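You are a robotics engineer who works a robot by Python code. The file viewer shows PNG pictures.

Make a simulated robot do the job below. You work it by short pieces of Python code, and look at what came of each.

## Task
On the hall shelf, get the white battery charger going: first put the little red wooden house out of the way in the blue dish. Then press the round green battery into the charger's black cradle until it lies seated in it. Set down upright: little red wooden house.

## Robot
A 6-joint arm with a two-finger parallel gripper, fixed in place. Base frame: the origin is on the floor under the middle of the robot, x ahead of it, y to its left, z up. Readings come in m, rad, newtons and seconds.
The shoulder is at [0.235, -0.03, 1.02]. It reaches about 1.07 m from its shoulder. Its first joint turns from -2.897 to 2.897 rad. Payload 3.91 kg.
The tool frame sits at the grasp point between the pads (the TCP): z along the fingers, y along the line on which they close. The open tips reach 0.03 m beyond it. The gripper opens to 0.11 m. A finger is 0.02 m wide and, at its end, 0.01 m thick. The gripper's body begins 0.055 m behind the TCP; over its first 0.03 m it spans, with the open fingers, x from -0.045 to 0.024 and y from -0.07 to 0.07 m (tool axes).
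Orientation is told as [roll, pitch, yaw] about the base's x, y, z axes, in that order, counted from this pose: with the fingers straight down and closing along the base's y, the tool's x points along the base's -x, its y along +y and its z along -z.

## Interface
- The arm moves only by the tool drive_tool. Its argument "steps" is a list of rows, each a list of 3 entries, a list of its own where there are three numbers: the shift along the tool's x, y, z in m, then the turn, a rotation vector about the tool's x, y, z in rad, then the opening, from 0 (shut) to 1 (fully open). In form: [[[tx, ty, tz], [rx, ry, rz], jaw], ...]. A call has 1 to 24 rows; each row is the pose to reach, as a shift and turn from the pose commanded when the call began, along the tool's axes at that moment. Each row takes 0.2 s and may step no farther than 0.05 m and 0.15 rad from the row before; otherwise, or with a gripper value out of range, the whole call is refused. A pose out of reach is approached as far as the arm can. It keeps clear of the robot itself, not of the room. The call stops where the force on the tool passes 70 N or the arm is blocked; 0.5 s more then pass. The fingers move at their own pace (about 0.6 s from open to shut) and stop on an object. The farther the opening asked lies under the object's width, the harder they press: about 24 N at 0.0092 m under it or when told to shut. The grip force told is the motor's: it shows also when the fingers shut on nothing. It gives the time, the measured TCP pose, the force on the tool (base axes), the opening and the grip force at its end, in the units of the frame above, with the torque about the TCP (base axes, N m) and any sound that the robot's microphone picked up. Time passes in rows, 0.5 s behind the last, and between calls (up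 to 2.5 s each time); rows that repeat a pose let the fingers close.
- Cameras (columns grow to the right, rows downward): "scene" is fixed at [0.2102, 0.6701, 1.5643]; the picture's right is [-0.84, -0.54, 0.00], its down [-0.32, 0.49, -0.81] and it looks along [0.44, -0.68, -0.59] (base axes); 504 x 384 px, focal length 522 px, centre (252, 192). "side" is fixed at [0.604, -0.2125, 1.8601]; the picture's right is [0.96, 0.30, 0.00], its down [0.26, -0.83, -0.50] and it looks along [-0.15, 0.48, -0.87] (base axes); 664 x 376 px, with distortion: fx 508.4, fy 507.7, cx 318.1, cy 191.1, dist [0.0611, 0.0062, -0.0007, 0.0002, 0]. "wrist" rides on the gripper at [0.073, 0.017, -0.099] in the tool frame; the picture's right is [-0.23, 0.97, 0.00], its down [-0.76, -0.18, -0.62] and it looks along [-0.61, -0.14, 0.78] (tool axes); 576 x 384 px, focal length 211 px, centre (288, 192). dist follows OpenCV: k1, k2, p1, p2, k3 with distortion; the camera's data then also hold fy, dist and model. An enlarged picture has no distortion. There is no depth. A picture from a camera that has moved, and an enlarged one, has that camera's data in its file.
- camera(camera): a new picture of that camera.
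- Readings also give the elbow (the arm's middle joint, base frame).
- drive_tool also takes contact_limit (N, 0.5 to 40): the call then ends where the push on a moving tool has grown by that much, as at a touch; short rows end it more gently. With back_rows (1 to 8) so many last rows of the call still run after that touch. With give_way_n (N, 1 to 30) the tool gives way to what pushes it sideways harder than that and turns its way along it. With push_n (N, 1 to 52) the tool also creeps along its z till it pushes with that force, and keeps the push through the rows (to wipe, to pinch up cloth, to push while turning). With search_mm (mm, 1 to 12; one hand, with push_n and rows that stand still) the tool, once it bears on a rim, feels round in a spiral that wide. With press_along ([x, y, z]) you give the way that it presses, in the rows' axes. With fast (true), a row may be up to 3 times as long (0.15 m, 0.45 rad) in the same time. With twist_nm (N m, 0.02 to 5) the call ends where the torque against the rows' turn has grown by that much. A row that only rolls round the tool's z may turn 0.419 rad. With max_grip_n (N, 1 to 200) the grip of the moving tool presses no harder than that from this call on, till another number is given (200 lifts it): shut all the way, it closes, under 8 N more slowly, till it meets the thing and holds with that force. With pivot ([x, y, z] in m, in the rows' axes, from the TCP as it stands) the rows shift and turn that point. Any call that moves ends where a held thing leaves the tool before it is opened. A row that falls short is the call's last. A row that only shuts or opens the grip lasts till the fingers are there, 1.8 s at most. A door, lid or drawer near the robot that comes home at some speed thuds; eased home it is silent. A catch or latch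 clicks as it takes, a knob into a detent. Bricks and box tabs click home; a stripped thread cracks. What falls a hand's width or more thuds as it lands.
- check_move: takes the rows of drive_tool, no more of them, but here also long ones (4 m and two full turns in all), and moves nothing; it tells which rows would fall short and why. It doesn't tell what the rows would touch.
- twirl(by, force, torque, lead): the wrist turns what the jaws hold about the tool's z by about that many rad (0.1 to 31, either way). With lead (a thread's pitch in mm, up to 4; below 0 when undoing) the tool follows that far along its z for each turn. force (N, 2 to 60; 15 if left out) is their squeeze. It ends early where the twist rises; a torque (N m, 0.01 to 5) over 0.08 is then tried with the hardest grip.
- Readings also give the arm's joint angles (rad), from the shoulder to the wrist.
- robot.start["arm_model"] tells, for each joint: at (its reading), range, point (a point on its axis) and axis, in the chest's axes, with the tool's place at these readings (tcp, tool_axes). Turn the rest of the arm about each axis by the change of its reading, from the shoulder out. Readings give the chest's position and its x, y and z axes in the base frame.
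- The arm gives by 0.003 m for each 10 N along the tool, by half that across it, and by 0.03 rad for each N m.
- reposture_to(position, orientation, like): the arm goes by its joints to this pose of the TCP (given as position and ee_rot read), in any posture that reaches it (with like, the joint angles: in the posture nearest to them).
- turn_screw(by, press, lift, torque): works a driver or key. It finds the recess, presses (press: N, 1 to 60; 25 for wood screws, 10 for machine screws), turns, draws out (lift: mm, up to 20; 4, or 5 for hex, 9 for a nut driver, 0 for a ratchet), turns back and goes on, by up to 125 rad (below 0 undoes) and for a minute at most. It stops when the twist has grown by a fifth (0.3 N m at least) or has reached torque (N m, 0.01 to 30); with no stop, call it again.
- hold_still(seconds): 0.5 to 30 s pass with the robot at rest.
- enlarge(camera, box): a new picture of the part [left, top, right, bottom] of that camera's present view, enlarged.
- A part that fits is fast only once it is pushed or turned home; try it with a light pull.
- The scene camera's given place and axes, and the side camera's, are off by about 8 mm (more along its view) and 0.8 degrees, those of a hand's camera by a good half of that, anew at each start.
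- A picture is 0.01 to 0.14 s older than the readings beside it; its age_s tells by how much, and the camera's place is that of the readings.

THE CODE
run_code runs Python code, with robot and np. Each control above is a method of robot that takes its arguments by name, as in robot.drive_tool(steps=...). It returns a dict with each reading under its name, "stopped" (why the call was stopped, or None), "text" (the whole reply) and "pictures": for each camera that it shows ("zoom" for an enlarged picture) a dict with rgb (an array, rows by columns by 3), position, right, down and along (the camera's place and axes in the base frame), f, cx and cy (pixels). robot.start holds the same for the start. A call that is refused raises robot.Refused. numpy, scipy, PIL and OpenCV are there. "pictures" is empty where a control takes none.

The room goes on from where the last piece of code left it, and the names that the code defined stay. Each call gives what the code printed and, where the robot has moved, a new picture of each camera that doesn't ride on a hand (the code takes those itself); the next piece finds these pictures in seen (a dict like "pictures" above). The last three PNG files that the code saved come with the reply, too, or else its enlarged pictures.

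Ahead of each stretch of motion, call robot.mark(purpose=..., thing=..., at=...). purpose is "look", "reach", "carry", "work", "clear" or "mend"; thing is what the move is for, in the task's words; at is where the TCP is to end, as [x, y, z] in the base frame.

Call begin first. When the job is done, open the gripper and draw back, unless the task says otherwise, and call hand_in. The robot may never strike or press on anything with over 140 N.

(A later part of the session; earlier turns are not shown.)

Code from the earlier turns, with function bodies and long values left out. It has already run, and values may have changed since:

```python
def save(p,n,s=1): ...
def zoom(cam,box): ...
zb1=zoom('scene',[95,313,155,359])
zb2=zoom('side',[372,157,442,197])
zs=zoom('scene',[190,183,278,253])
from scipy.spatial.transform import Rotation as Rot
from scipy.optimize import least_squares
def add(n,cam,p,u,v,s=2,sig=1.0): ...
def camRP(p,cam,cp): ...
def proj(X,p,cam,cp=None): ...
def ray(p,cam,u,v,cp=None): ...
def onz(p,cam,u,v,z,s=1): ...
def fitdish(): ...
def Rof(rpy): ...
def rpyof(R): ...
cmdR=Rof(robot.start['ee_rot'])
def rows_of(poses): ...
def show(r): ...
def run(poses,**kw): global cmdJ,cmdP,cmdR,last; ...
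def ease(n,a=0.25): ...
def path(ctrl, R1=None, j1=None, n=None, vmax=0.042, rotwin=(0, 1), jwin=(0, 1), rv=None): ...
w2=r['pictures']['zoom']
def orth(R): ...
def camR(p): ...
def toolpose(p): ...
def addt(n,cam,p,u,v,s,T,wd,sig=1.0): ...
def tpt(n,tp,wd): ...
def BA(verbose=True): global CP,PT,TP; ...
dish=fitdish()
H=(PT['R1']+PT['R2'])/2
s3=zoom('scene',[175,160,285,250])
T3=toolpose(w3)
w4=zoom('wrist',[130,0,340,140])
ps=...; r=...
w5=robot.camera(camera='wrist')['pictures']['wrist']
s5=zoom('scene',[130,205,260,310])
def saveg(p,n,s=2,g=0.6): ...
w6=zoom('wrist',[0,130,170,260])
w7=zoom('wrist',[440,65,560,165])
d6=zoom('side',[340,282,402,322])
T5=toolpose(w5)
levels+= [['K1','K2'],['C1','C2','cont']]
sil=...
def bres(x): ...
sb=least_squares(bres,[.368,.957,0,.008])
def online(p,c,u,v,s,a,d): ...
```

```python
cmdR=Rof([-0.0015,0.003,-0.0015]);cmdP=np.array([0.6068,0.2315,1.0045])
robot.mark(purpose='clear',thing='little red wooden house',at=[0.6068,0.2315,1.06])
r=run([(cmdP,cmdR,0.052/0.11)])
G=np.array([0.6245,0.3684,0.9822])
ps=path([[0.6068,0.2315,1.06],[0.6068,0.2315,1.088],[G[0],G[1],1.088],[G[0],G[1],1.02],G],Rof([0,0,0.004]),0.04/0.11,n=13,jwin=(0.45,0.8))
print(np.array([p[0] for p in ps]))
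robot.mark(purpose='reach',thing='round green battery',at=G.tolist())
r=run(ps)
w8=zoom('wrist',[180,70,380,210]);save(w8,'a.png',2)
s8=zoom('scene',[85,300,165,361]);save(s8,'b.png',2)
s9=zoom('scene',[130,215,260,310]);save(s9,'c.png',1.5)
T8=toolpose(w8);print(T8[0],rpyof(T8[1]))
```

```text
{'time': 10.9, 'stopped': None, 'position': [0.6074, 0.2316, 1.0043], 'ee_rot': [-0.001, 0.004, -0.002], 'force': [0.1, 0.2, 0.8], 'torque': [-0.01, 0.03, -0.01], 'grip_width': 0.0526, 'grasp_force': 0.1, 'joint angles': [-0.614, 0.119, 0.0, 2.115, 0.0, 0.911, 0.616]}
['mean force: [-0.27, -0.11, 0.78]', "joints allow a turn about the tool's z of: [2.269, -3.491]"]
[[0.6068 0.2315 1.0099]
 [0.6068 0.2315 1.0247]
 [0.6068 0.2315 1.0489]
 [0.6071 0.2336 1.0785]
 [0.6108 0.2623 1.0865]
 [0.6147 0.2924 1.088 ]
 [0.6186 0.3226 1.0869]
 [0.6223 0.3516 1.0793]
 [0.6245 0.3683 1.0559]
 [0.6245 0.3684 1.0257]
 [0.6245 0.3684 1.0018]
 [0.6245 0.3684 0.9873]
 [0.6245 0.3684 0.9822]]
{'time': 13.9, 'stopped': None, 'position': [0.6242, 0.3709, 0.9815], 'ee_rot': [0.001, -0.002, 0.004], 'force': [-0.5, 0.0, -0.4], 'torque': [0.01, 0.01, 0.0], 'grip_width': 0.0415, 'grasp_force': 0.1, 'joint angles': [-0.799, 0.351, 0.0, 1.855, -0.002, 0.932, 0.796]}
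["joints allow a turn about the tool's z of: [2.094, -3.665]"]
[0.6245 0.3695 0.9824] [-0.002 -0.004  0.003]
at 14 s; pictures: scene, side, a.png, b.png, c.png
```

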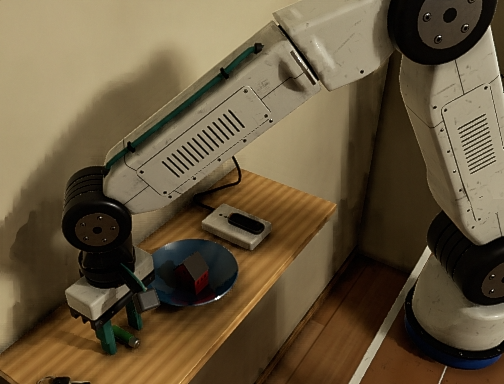

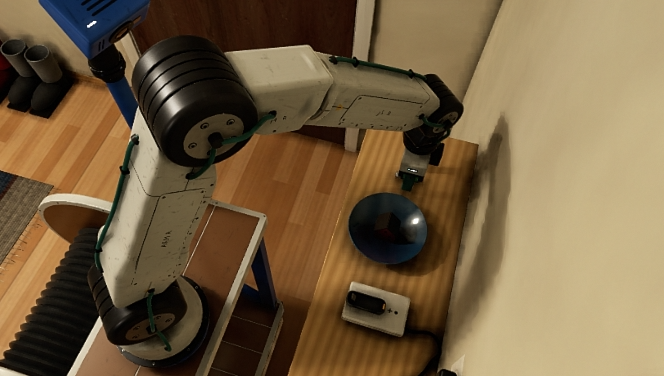

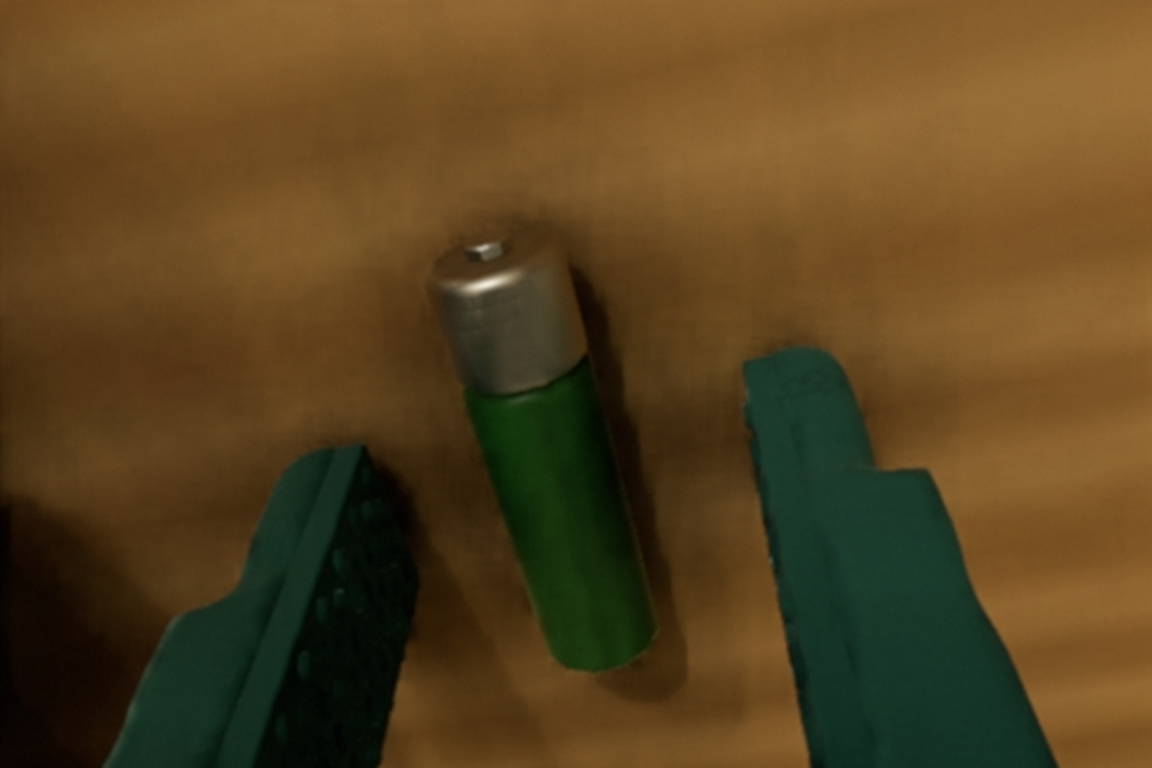

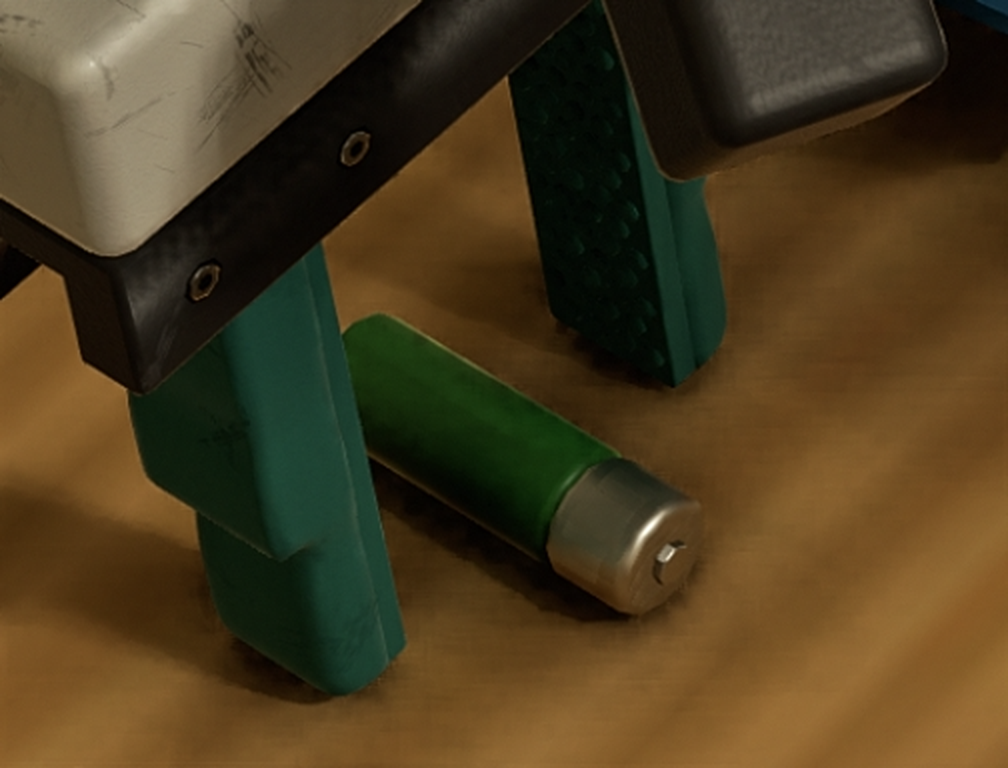

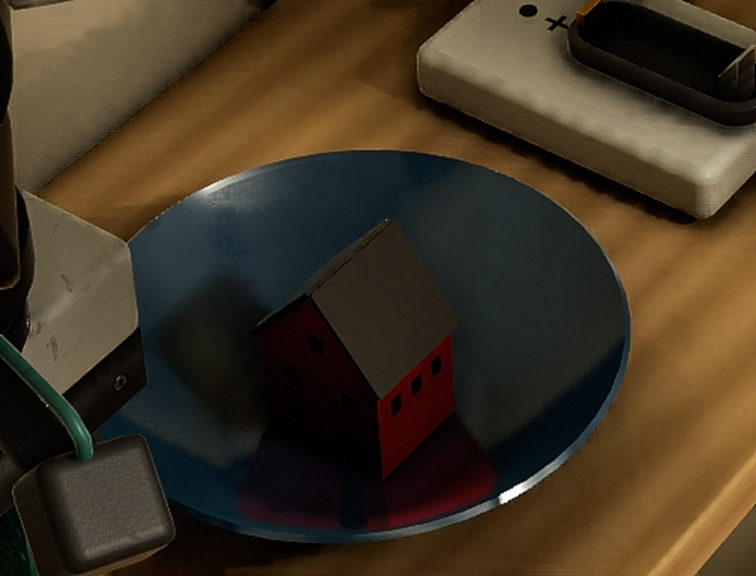

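```python
def tri(L):
    A=np.zeros((3,3));b=np.zeros(3);rs=[]
    for p,c,u,v,s in L:
        P,d=ray(p,c,u/s,v/s);M=np.eye(3)-np.outer(d,d);A+=M;b+=M@P;rs.append((P,M))
    X=np.linalg.solve(A,b);return X,[round(float(np.linalg.norm(M@(X-P))),5) for P,M in rs]
print('nub',tri([(w8,'wrist',485,243,2),(s8,'scene',674,566,2),(zb2,'side',328,238,1.5),(w7,'wrist',608,81,2)]))
print('nub2',tri([(w8,'wrist',485,243,2),(s8,'scene',674,566,2)]))
print('f-+',tri([(w8,'wrist',365,444,2),(s8,'scene',676,387,2)]))
print('f--',tri([(w8,'wrist',420,577,2),(s8,'scene',551,316,2)]))
print('f++',tri([(w8,'wrist',743,362,2),(s8,'scene',406,646,2)]))
for n in ('f-+','f--','f++'): print(n,T8[0]+T8[1]@tpt(n,TP,.0415))
sil.append((w8,'wrist',2,[(465,400),(550,652),(590,362),(657,625)]))
sb=least_squares(bres,[.368,.957,0,.008]);print('battery',sb.x,sb.fun)
```

```text
nub (array([0.5939, 0.3681, 0.9558]), [0.00147, 0.00051, 0.00061, 0.00042])
nub2 (array([0.5959, 0.367 , 0.9525]), [0.00071, 0.00071])
f-+ (array([0.6177, 0.3449, 0.946 ]), [0.0008, 0.0008])
f-- (array([0.6354, 0.3466, 0.9492]), [0.00073, 0.00073])
f++ (array([0.6145, 0.3908, 0.9512]), [0.00095, 0.00095])
f-+ [0.6151 0.3477 0.9526]
f-- [0.6343 0.3477 0.9527]
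f++ [0.615  0.3912 0.9525]
battery [0.3684 0.9558 0.0049 0.007 ] [ 0.0003  0.0004 -0.     -0.0002  0.0001 -0.0001 -0.     -0.0001  0.0002
  0.0002 -0.0003 -0.0001 -0.0001 -0.     -0.0001 -0.0002]
at 14 s; pictures: none, as the robot has not moved
```

```python
r=run([(cmdP+[0,-0.001,0],cmdR,0.03/0.11),(cmdP+[0,-0.001,0],cmdR,0.0)],max_grip_n=200)
w9=zoom('wrist',[180,70,380,210]);save(w9,'a.png',2)
s10=zoom('scene',[85,300,165,361]);save(s10,'b.png',2)
T9=toolpose(w9);print(T9[0],rpyof(T9[1]))
R180=Rof([0,0,np.pi])
pc=path([[cmdP[0],cmdP[1],1.088],[0.595,0.27,1.088],[0.595,0.16,1.088],[0.6012,0.08,1.085],[0.6012,0.08,1.034]],n=22,rotwin=(0.08,0.93),rv=np.array([0,0,np.pi-0.002]))
print(robot.check_move(steps=rows_of(pc))['text'])
print(np.array([np.r_[p[0],rpyof(p[1])[2]] for p in pc]))
```

```text
{'time': 14.8, 'stopped': None, 'position': [0.625, 0.3688, 0.9828], 'ee_rot': [0.001, -0.002, 0.004], 'force': [-0.2, 0.1, 0.5], 'torque': [0.0, -0.03, -0.01], 'grip_width': 0.013, 'grasp_force': 24.2, 'joint angles': [-0.798, 0.351, 0.0, 1.859, -0.002, 0.93, 0.796]}
["joints allow a turn about the tool's z of: [2.094, -3.665]"]
[0.6233 0.3664 0.9811] [-0.0008 -0.004   0.0039]
every row is in reach
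[[ 0.6245  0.3674  0.985   0.004 ]
 [ 0.6245  0.3673  0.9922  0.004 ]
 [ 0.6243  0.3668  1.0038  0.004 ]
 [ 0.6239  0.3655  1.0198  0.052 ]
 [ 0.6229  0.3622  1.04    0.2383]
 [ 0.6207  0.3547  1.0626  0.4566]
 [ 0.6163  0.3403  1.0812  0.6775]
 [ 0.6097  0.3184  1.088   0.8985]
 [ 0.6035  0.2949  1.088   1.1194]
 [ 0.5991  0.2711  1.088   1.3403]
 [ 0.5963  0.247   1.088   1.5613]
 [ 0.5951  0.2228  1.088   1.7822]
 [ 0.5951  0.1985  1.088   2.0032]
 [ 0.5955  0.1743  1.0878  2.2241]
 [ 0.5963  0.1501  1.0874  2.445 ]
 [ 0.5977  0.1259  1.0867  2.666 ]
 [ 0.5994  0.1026  1.0827  2.8834]
 [ 0.6006  0.0878  1.0694  3.0675]
 [ 0.601   0.0821  1.0548 -3.1396]
 [ 0.6012  0.0804  1.0435 -3.1396]
 [ 0.6012  0.08    1.0366 -3.1396]
 [ 0.6012  0.08    1.034  -3.1396]]
at 15 s; pictures: scene, side, a.png, b.png
```

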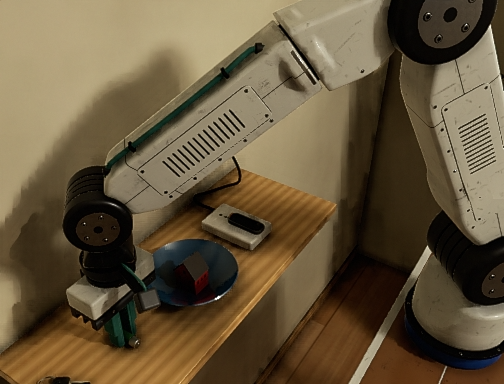

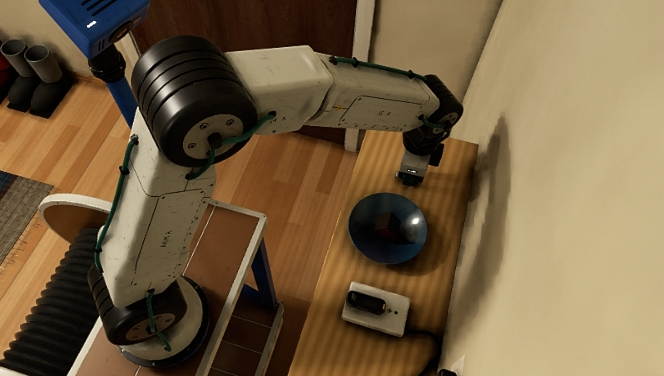

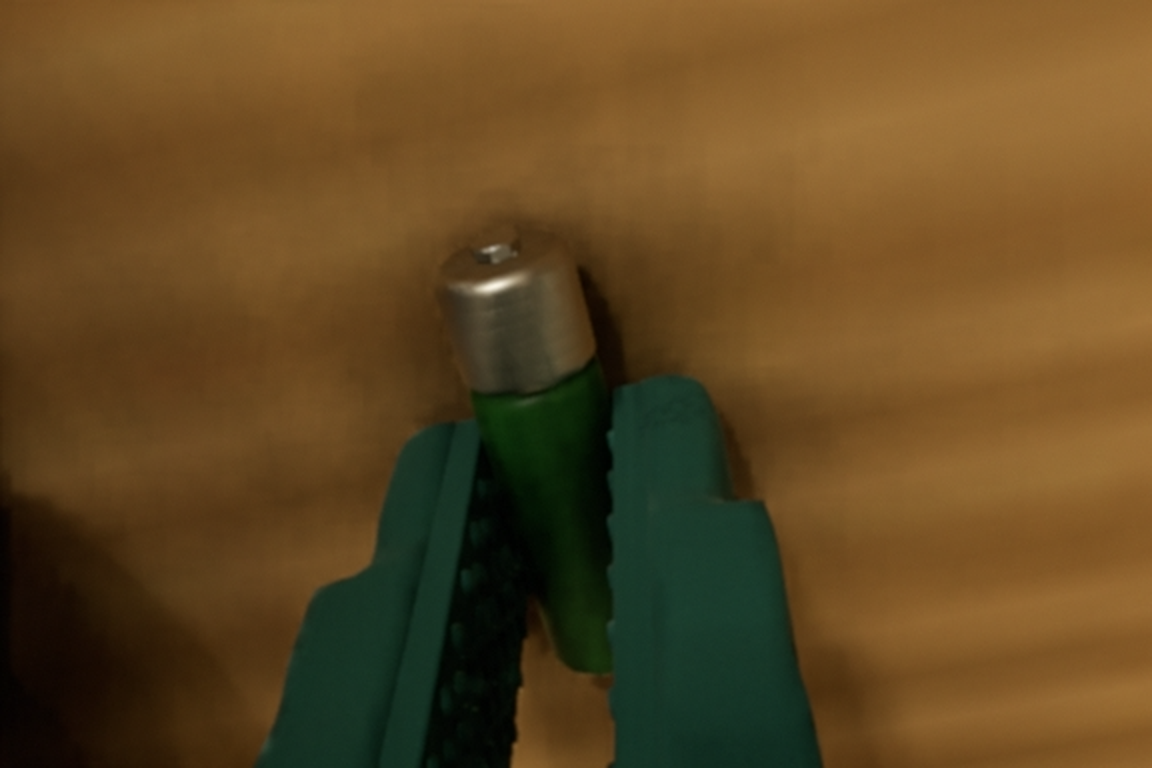

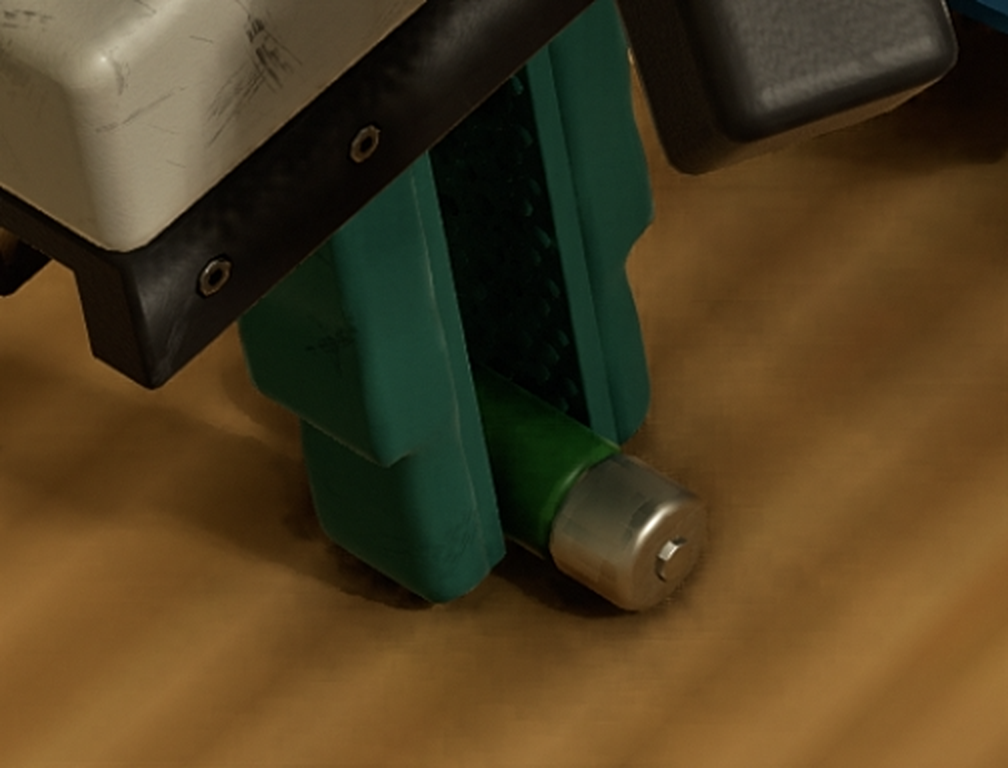

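```python
robot.mark(purpose='carry',thing='round green battery',at=[0.6012,0.08,1.034])
try:
    r=run(pc)
except robot.Refused as e:
    print('refused',e)
    pp=path([[cmdP[0],cmdP[1],1.088],[0.595,0.27,1.088],[0.595,0.16,1.088],[0.6012,0.08,1.085],[0.6012,0.08,1.034]],n=24)
    st=np.r_[0,0.06,np.ones(21)*0.143,0.07];an=np.cumsum(st)/st.sum()*(np.pi-0.002)
    pc=[(p[0],Rot.from_rotvec([0,0,a]).as_matrix()@cmdR,0.0) for p,a in zip(pp,an)]
    r=run(pc)
w10=zoom('wrist',[170,60,395,210]);saveg(w10,'a.png',2,.7)
s11=zoom('scene',[205,185,285,246]);saveg(s11,'b.png',2,.7)
d11=zoom('side',[335,275,405,320]);saveg(d11,'c.png',2,.7)
T10=toolpose(w10);print(T10[0],rpyof(T10[1]))
```

```text
refused row 5 steps farther than a row can; nothing moved
{'time': 20.0, 'stopped': None, 'position': [0.6016, 0.0807, 1.0329], 'ee_rot': [-0.002, -0.001, -3.142], 'force': [0.7, 0.1, -0.4], 'torque': [0.0, 0.03, 0.04], 'grip_width': 0.013, 'grasp_force': 24.2, 'joint angles': [-0.291, -0.08, 0.0, 2.264, 0.003, 0.958, -2.852]}
["joints allow a turn about the tool's z of: [5.76, -0.175]"]
[0.6013 0.0793 1.0333] [-0.0037 -0.0009 -3.14  ]
at 20 s; pictures: scene, side, a.png, b.png, c.png
```

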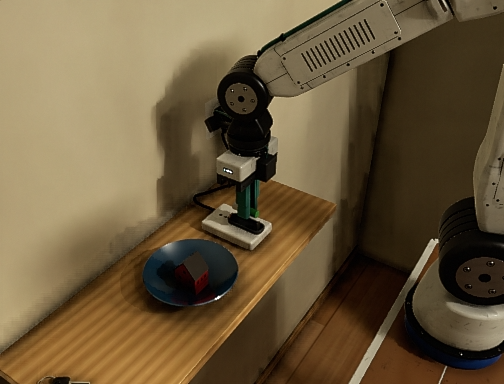

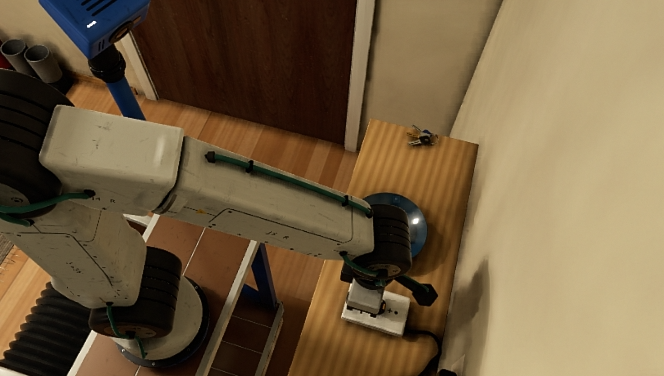

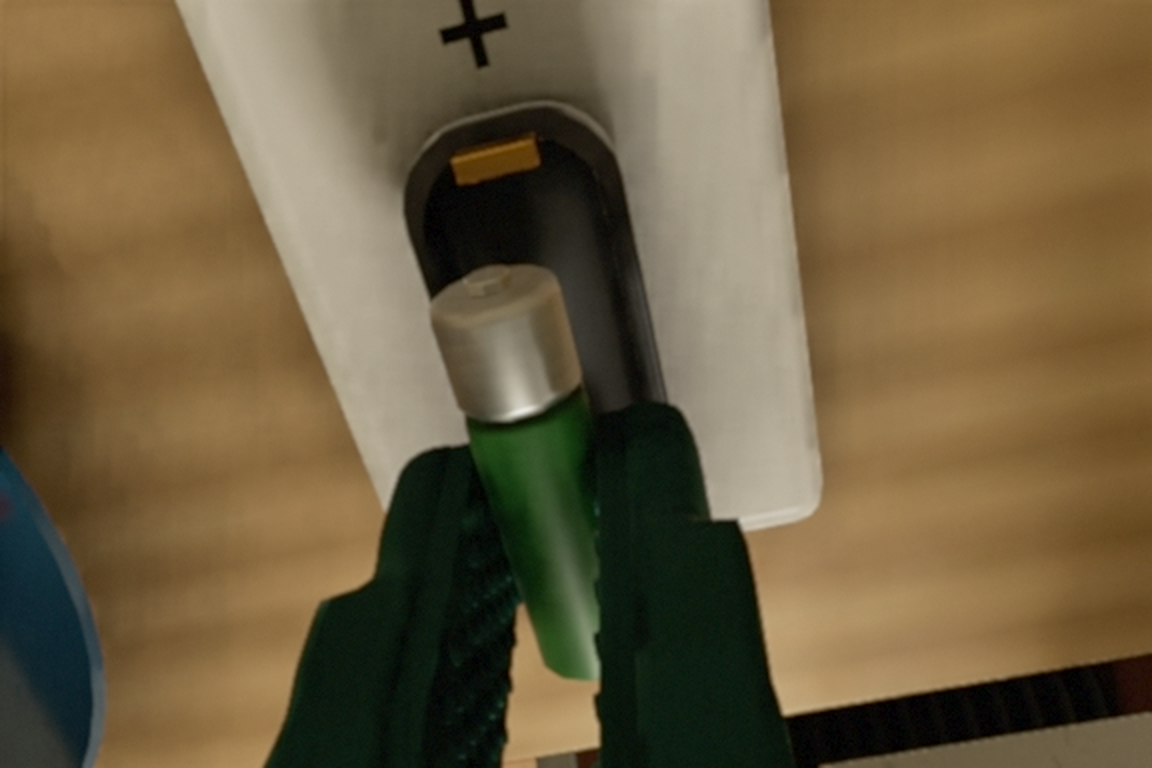

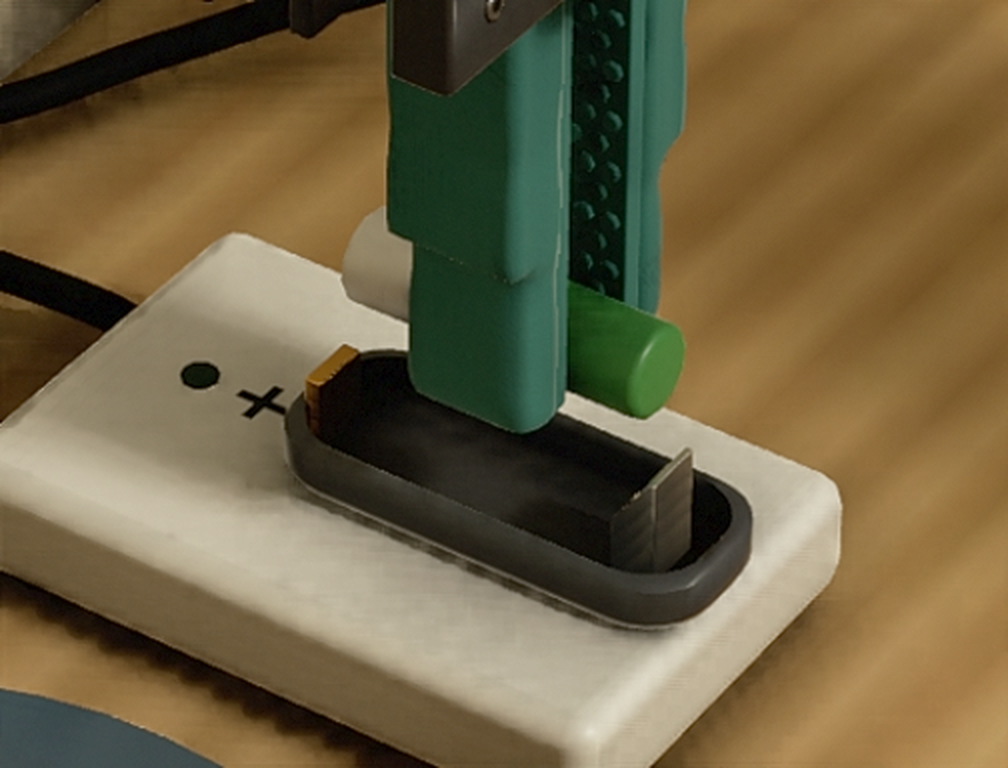

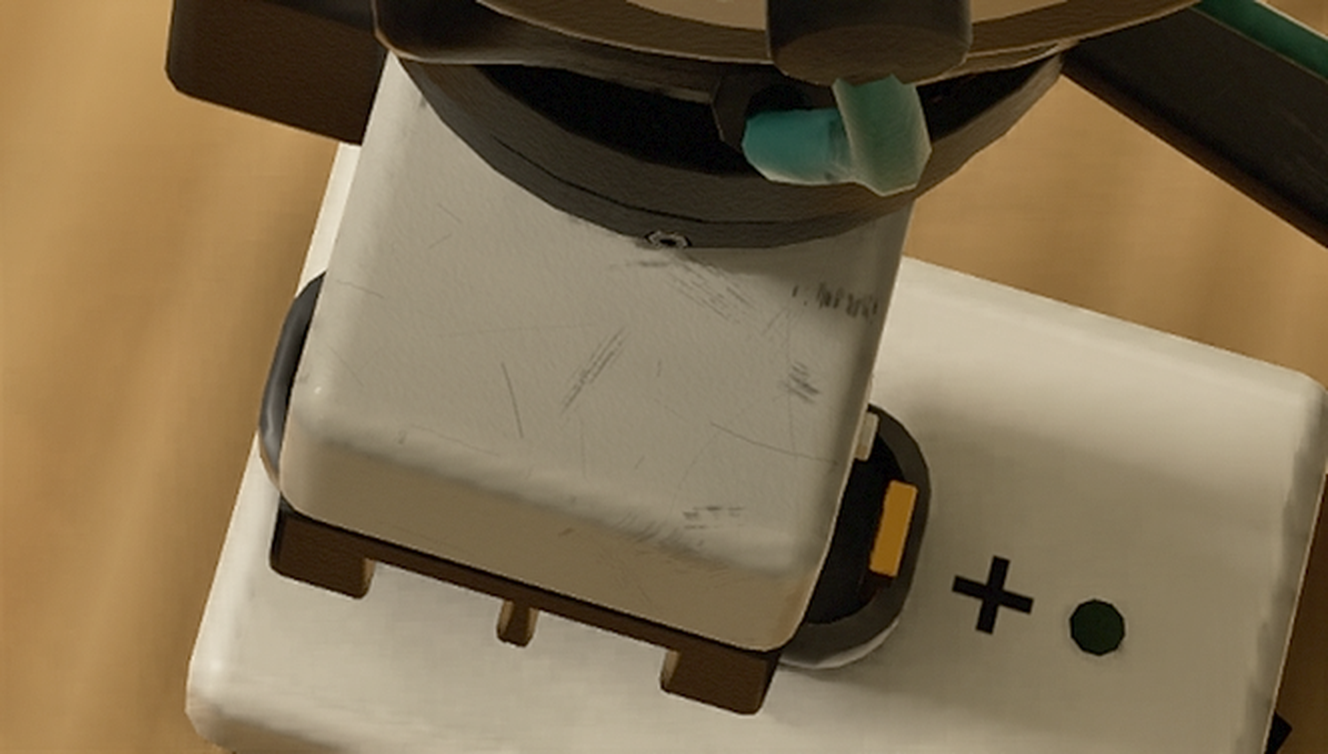

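```python
for n in ('cont','plus','C1','C2','L1','L2'): print(n,2*proj(PT[n],w10,'wrist'),2*proj(PT[n],s11,'scene'),2*proj(PT[n],d11,'side'))
print('nub',tri([(w10,'wrist',487,277,2),(d11,'side',873,438,2)]))
print('cont',tri([(w10,'wrist',496,163,2),(d11,'side',893,529,2)]))
for z in (1.005,1.007,1.009): print(z,'minus',onz(s11,'scene',661,372,z,2),'nub side',onz(d11,'side',873,438,z,2),'nub wrist',onz(w10,'wrist',487,277,z,2))
print('cont wrist',onz(w10,'wrist',496,163,PT['cont'][2],2))
```

```text
cont [486.5906 169.8752] [332.8172 364.9132] [892.7157 529.6938]
plus [466.1025  39.0434] [266.0576 399.6953] [990.9239 595.8726]
C1 [450.3428 191.2692] [320.8125 387.5418] [890.5302 481.9462]
C2 [531.5272 172.3239] [361.509  350.4671] [867.6283 571.9199]
L1 [564.4125 602.4924] [652.6572 482.8775] [376.9271 306.6667]
L2 [628.0064 590.1702] [689.8197 448.1618] [352.577  391.5071]
nub (array([0.631, 0.08 , 1.01 ]), [0.00077, 0.00077])
cont (array([0.6362, 0.0792, 0.9868]), [0.00067, 0.00067])
1.005 minus [0.5832 0.076  1.005 ] nub side [0.6309 0.0824 1.005 ] nub wrist [0.6298 0.0802 1.005 ]
1.007 minus [0.5818 0.0781 1.007 ] nub side [0.6308 0.0818 1.007 ] nub wrist [0.6304 0.0798 1.007 ]
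1.009 minus [0.5805 0.0803 1.009 ] nub side [0.6307 0.0811 1.009 ] nub wrist [0.6311 0.0795 1.009 ]
cont wrist [0.6363 0.0788 0.9855]
at 20 s; pictures: none, as the robot has not moved
```

```python
X=0.6026
robot.mark(purpose='work',thing='round green battery',at=[X,0.08,1.012])
ps=[(np.array([X,0.08,z]),cmdR,0.0) for z in [1.030,1.026,1.023,1.021,1.019,1.017,1.015,1.0135,1.012]]
r=run(ps,contact_limit=14)
def look():
    global wl,sl,dl
    wl=zoom('wrist',[170,60,395,210]);saveg(wl,'a.png',2,.7)
    sl=zoom('scene',[205,185,285,246]);saveg(sl,'b.png',2,.7)
    dl=zoom('side',[335,275,405,320]);saveg(dl,'c.png',2,.7)
look()
```

```text
{'time': 22.3, 'stopped': None, 'position': [0.6032, 0.0799, 1.0121], 'ee_rot': [-0.004, 0.003, 3.139], 'force': [1.9, 0.3, 0.2], 'torque': [-0.01, -0.03, 0.03], 'grip_width': 0.013, 'grasp_force': 24.1, 'joint angles': [-0.291, -0.047, 0.0, 2.288, 0.003, 0.899, -2.852]}
["joints allow a turn about the tool's z of: [5.76, -0.175]", 'heard: click']
at 22 s; pictures: scene, side, a.png, b.png, c.png
```

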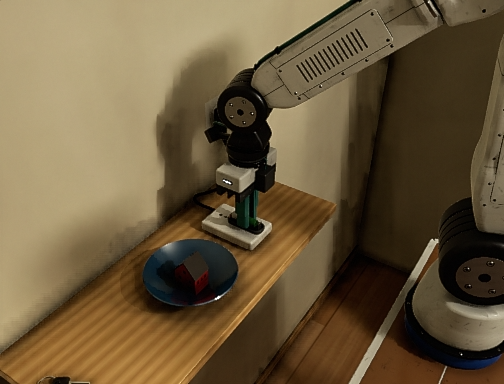

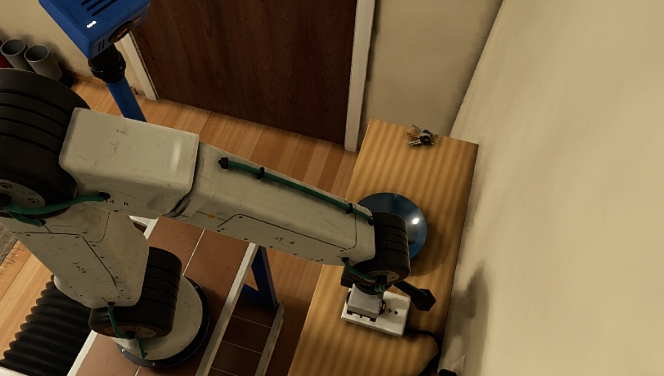

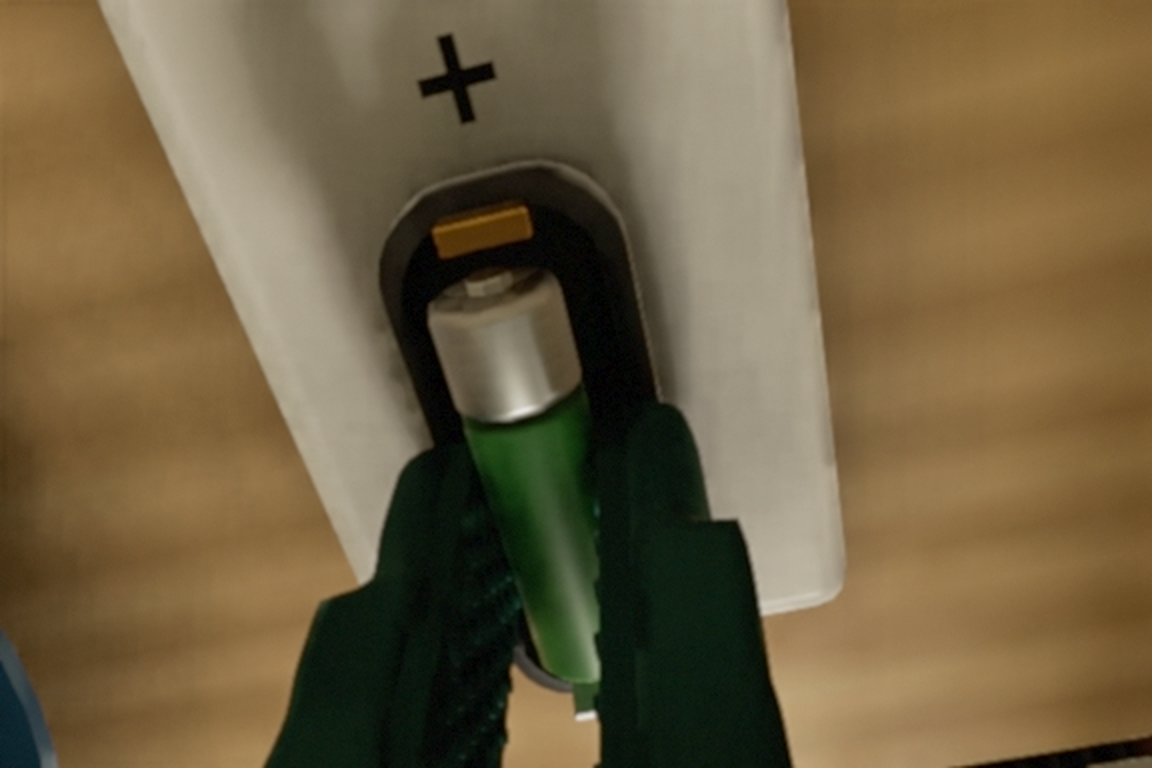

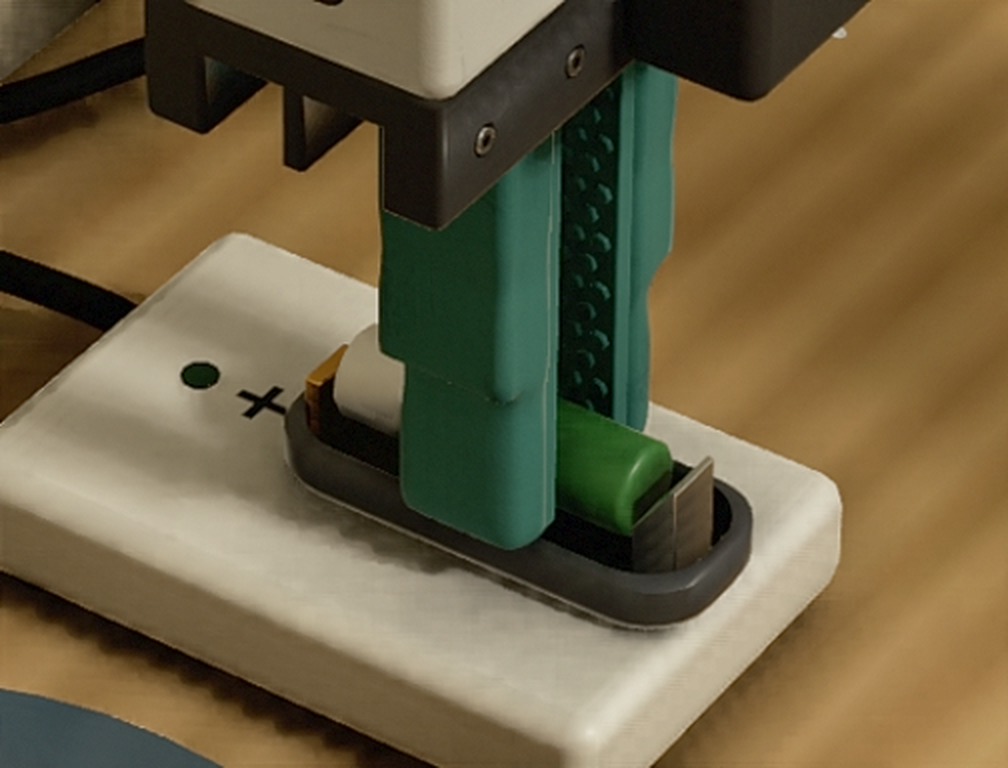

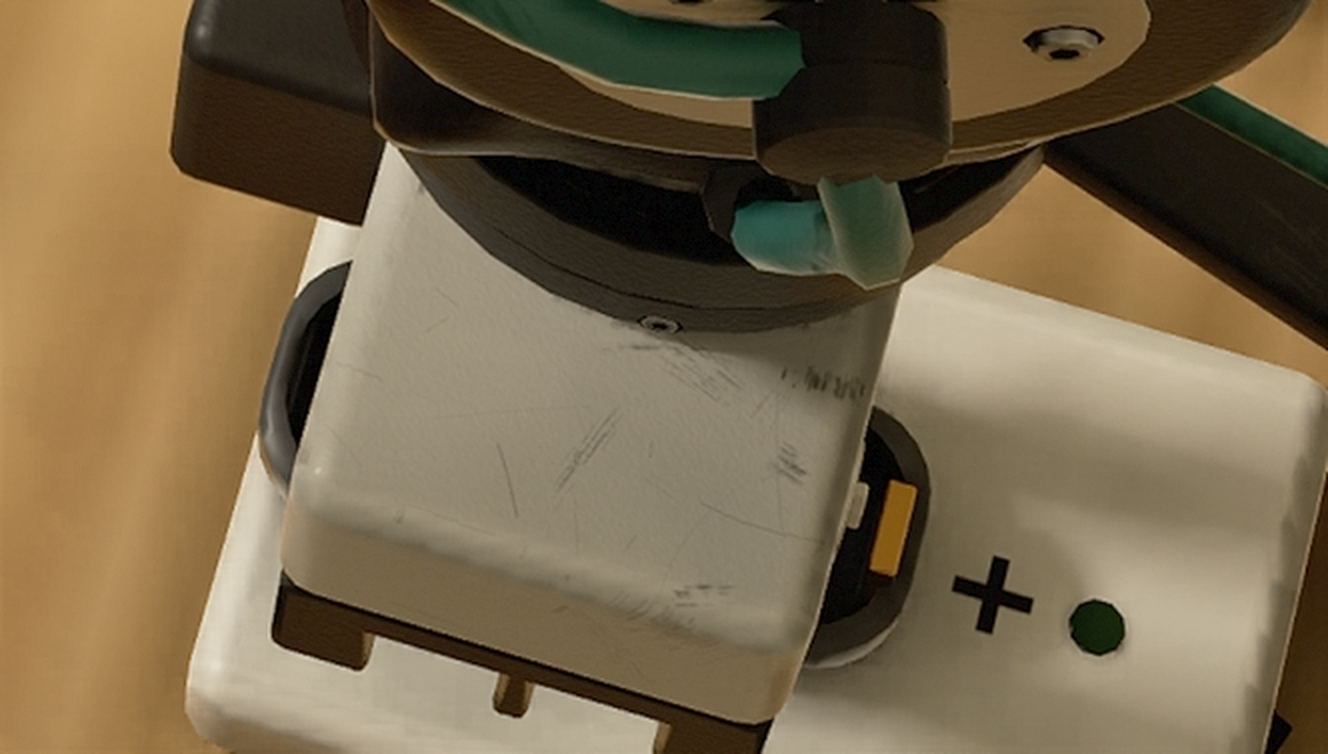

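```python
robot.mark(purpose='work',thing='round green battery',at=[X+0.0008,0.08,1.008])
ps=[(np.array([X+min(0.0008,0.0003*(i+1)),0.08,z]),cmdR,0.0) for i,z in enumerate([1.011,1.010,1.009,1.008,1.007,1.006,1.005])]
Rk=cmdR.copy()
r=run(ps,contact_limit=7)
look()
```

```text
{'time': 23.5, 'stopped': "stopped in row 4: the force on the tool changed by as much as was asked; the commanded pose now lies on the row's line, as far along as the tool got", 'position': [0.6039, 0.0806, 1.0125], 'ee_rot': [-0.002, 0.001, 3.139], 'force': [1.2, -0.3, 1.3], 'torque': [0.0, -0.03, 0.01], 'grip_width': 0.013, 'grasp_force': 23.7, 'joint angles': [-0.29, -0.045, 0.0, 2.285, 0.002, 0.901, -2.852]}
["joints allow a turn about the tool's z of: [5.76, -0.175]", "stopped in row 4: the force on the tool changed by as much as was asked; the commanded pose now lies on the row's line, as far along as the tool got"]
at 23 s; pictures: scene, side, a.png, b.png, c.png
```

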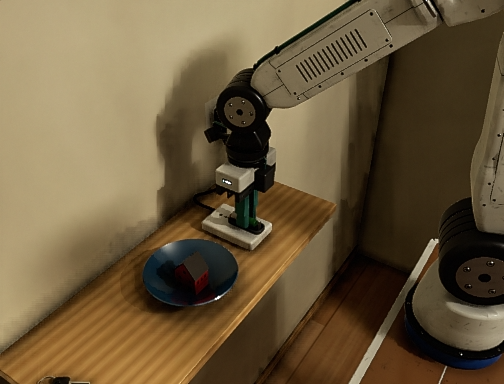

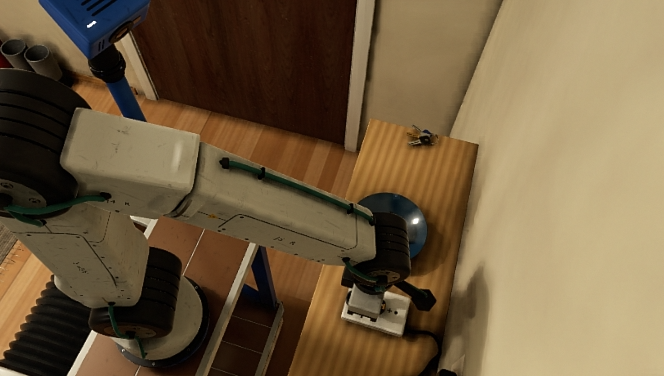

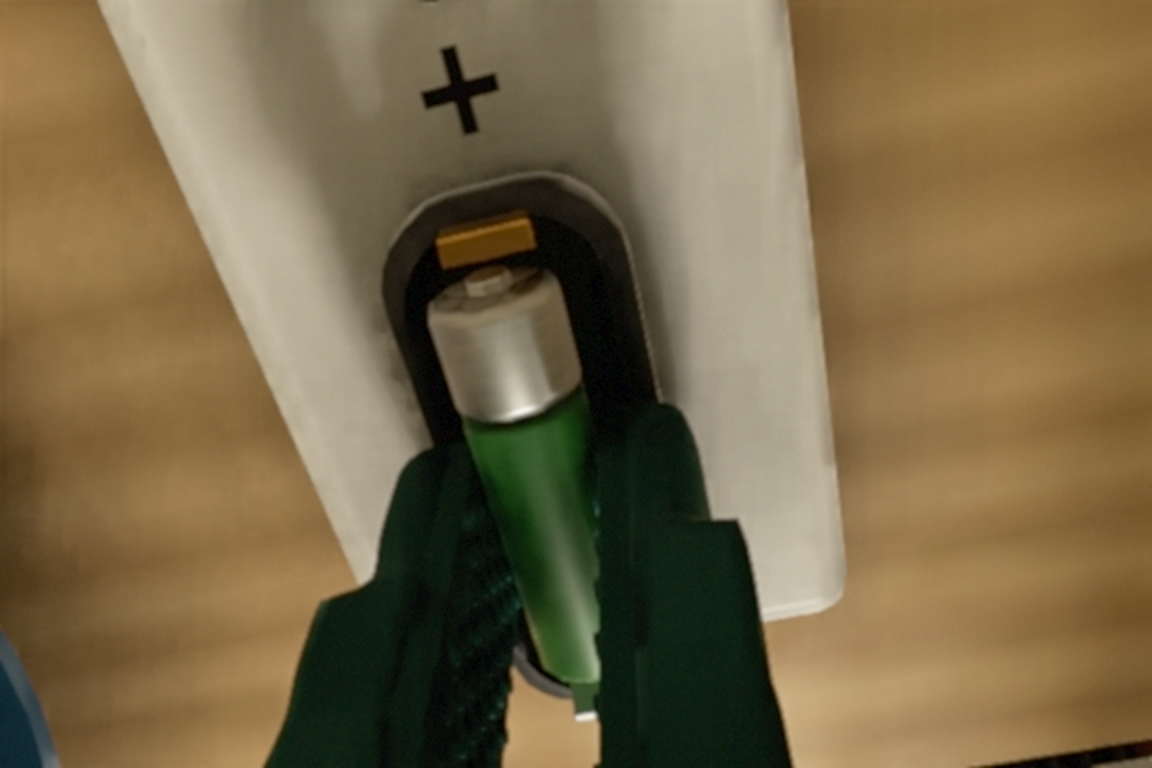

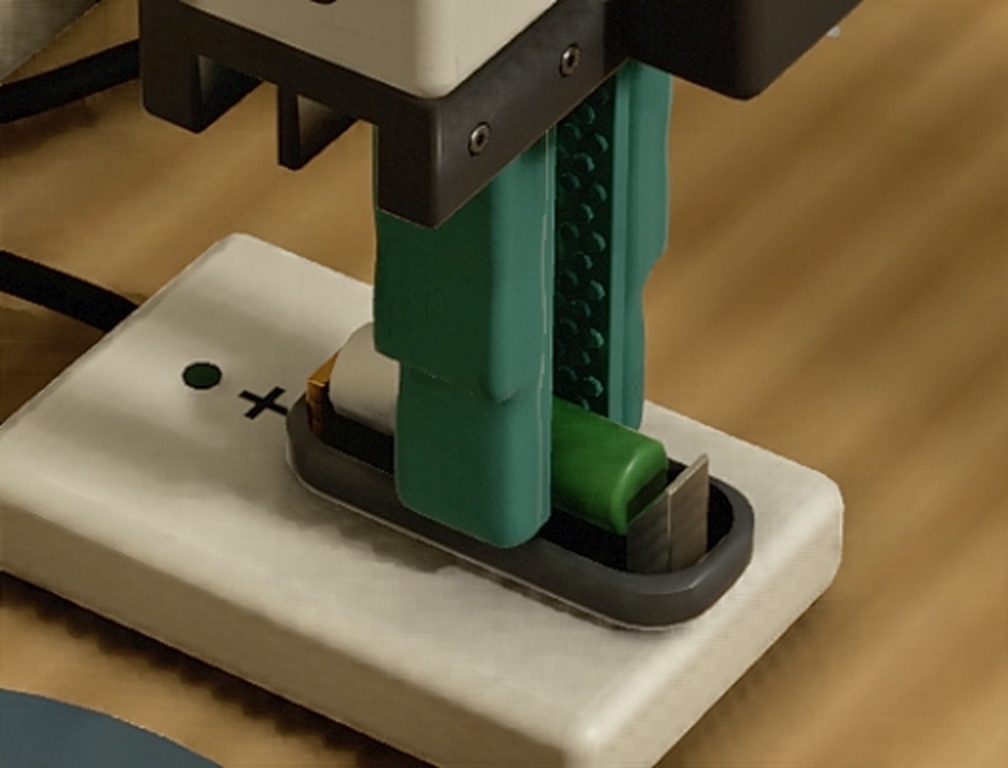

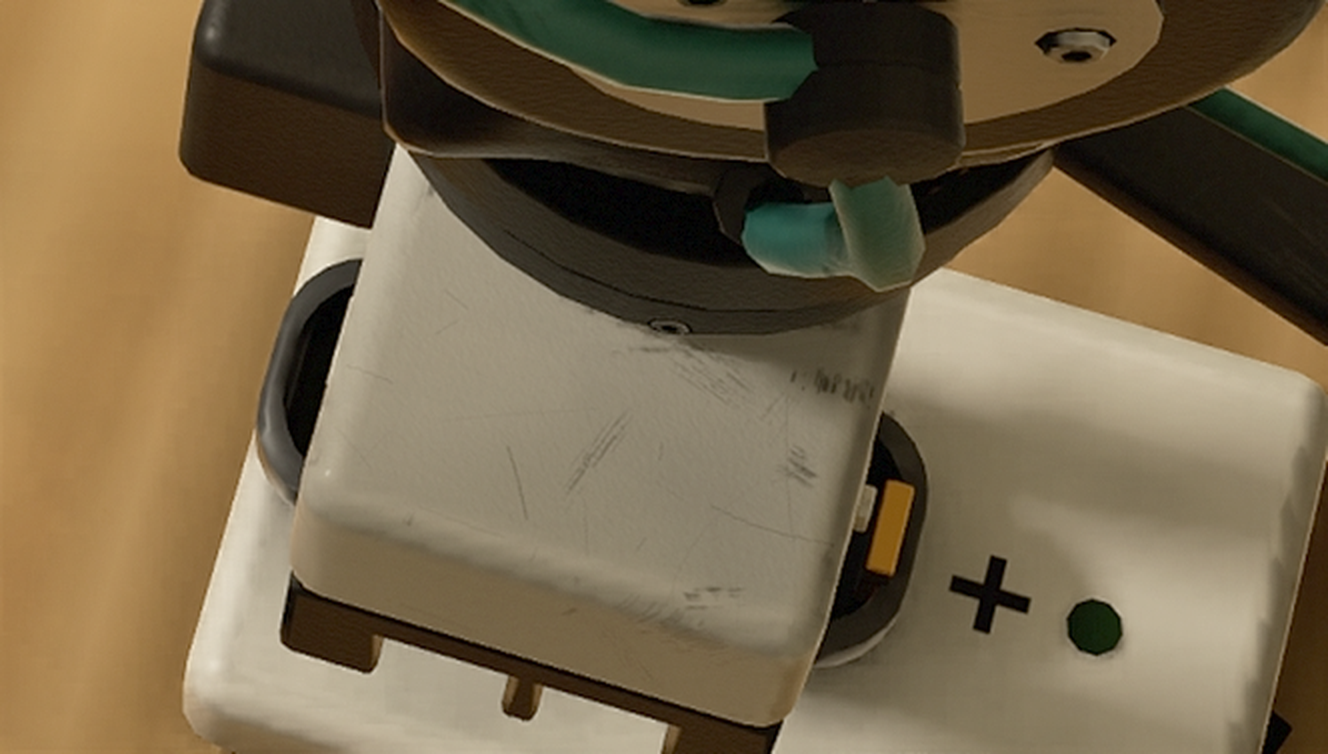

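```python
cmdR=Rk;cmdP=np.array([X+0.0008,0.08,1.0118])
robot.mark(purpose='work',thing='round green battery',at=[0.609,0.08,1.019])
p0=cmdP+[0,0,0.0006]
ps=[(p0,cmdR,0.0),(p0,cmdR,0.022/0.11),(p0+[0,0,0.006],cmdR,0.022/0.11),(np.array([0.606,0.08,1.027]),cmdR,0.022/0.11),(np.array([0.609,0.08,1.031]),cmdR,0.022/0.11)]
r=run(ps)
look()
```

```text
{'time': 25.2, 'stopped': None, 'position': [0.6084, 0.0812, 1.032], 'ee_rot': [-0.002, 0.001, 3.139], 'force': [-0.2, -0.7, -0.1], 'torque': [0.03, 0.0, -0.03], 'grip_width': 0.0221, 'grasp_force': 0.0, 'joint angles': [-0.286, -0.059, 0.0, 2.248, 0.002, 0.953, -2.855]}
["joints allow a turn about the tool's z of: [5.76, 0.0]"]
at 25 s; pictures: scene, side, a.png, b.png, c.png
```

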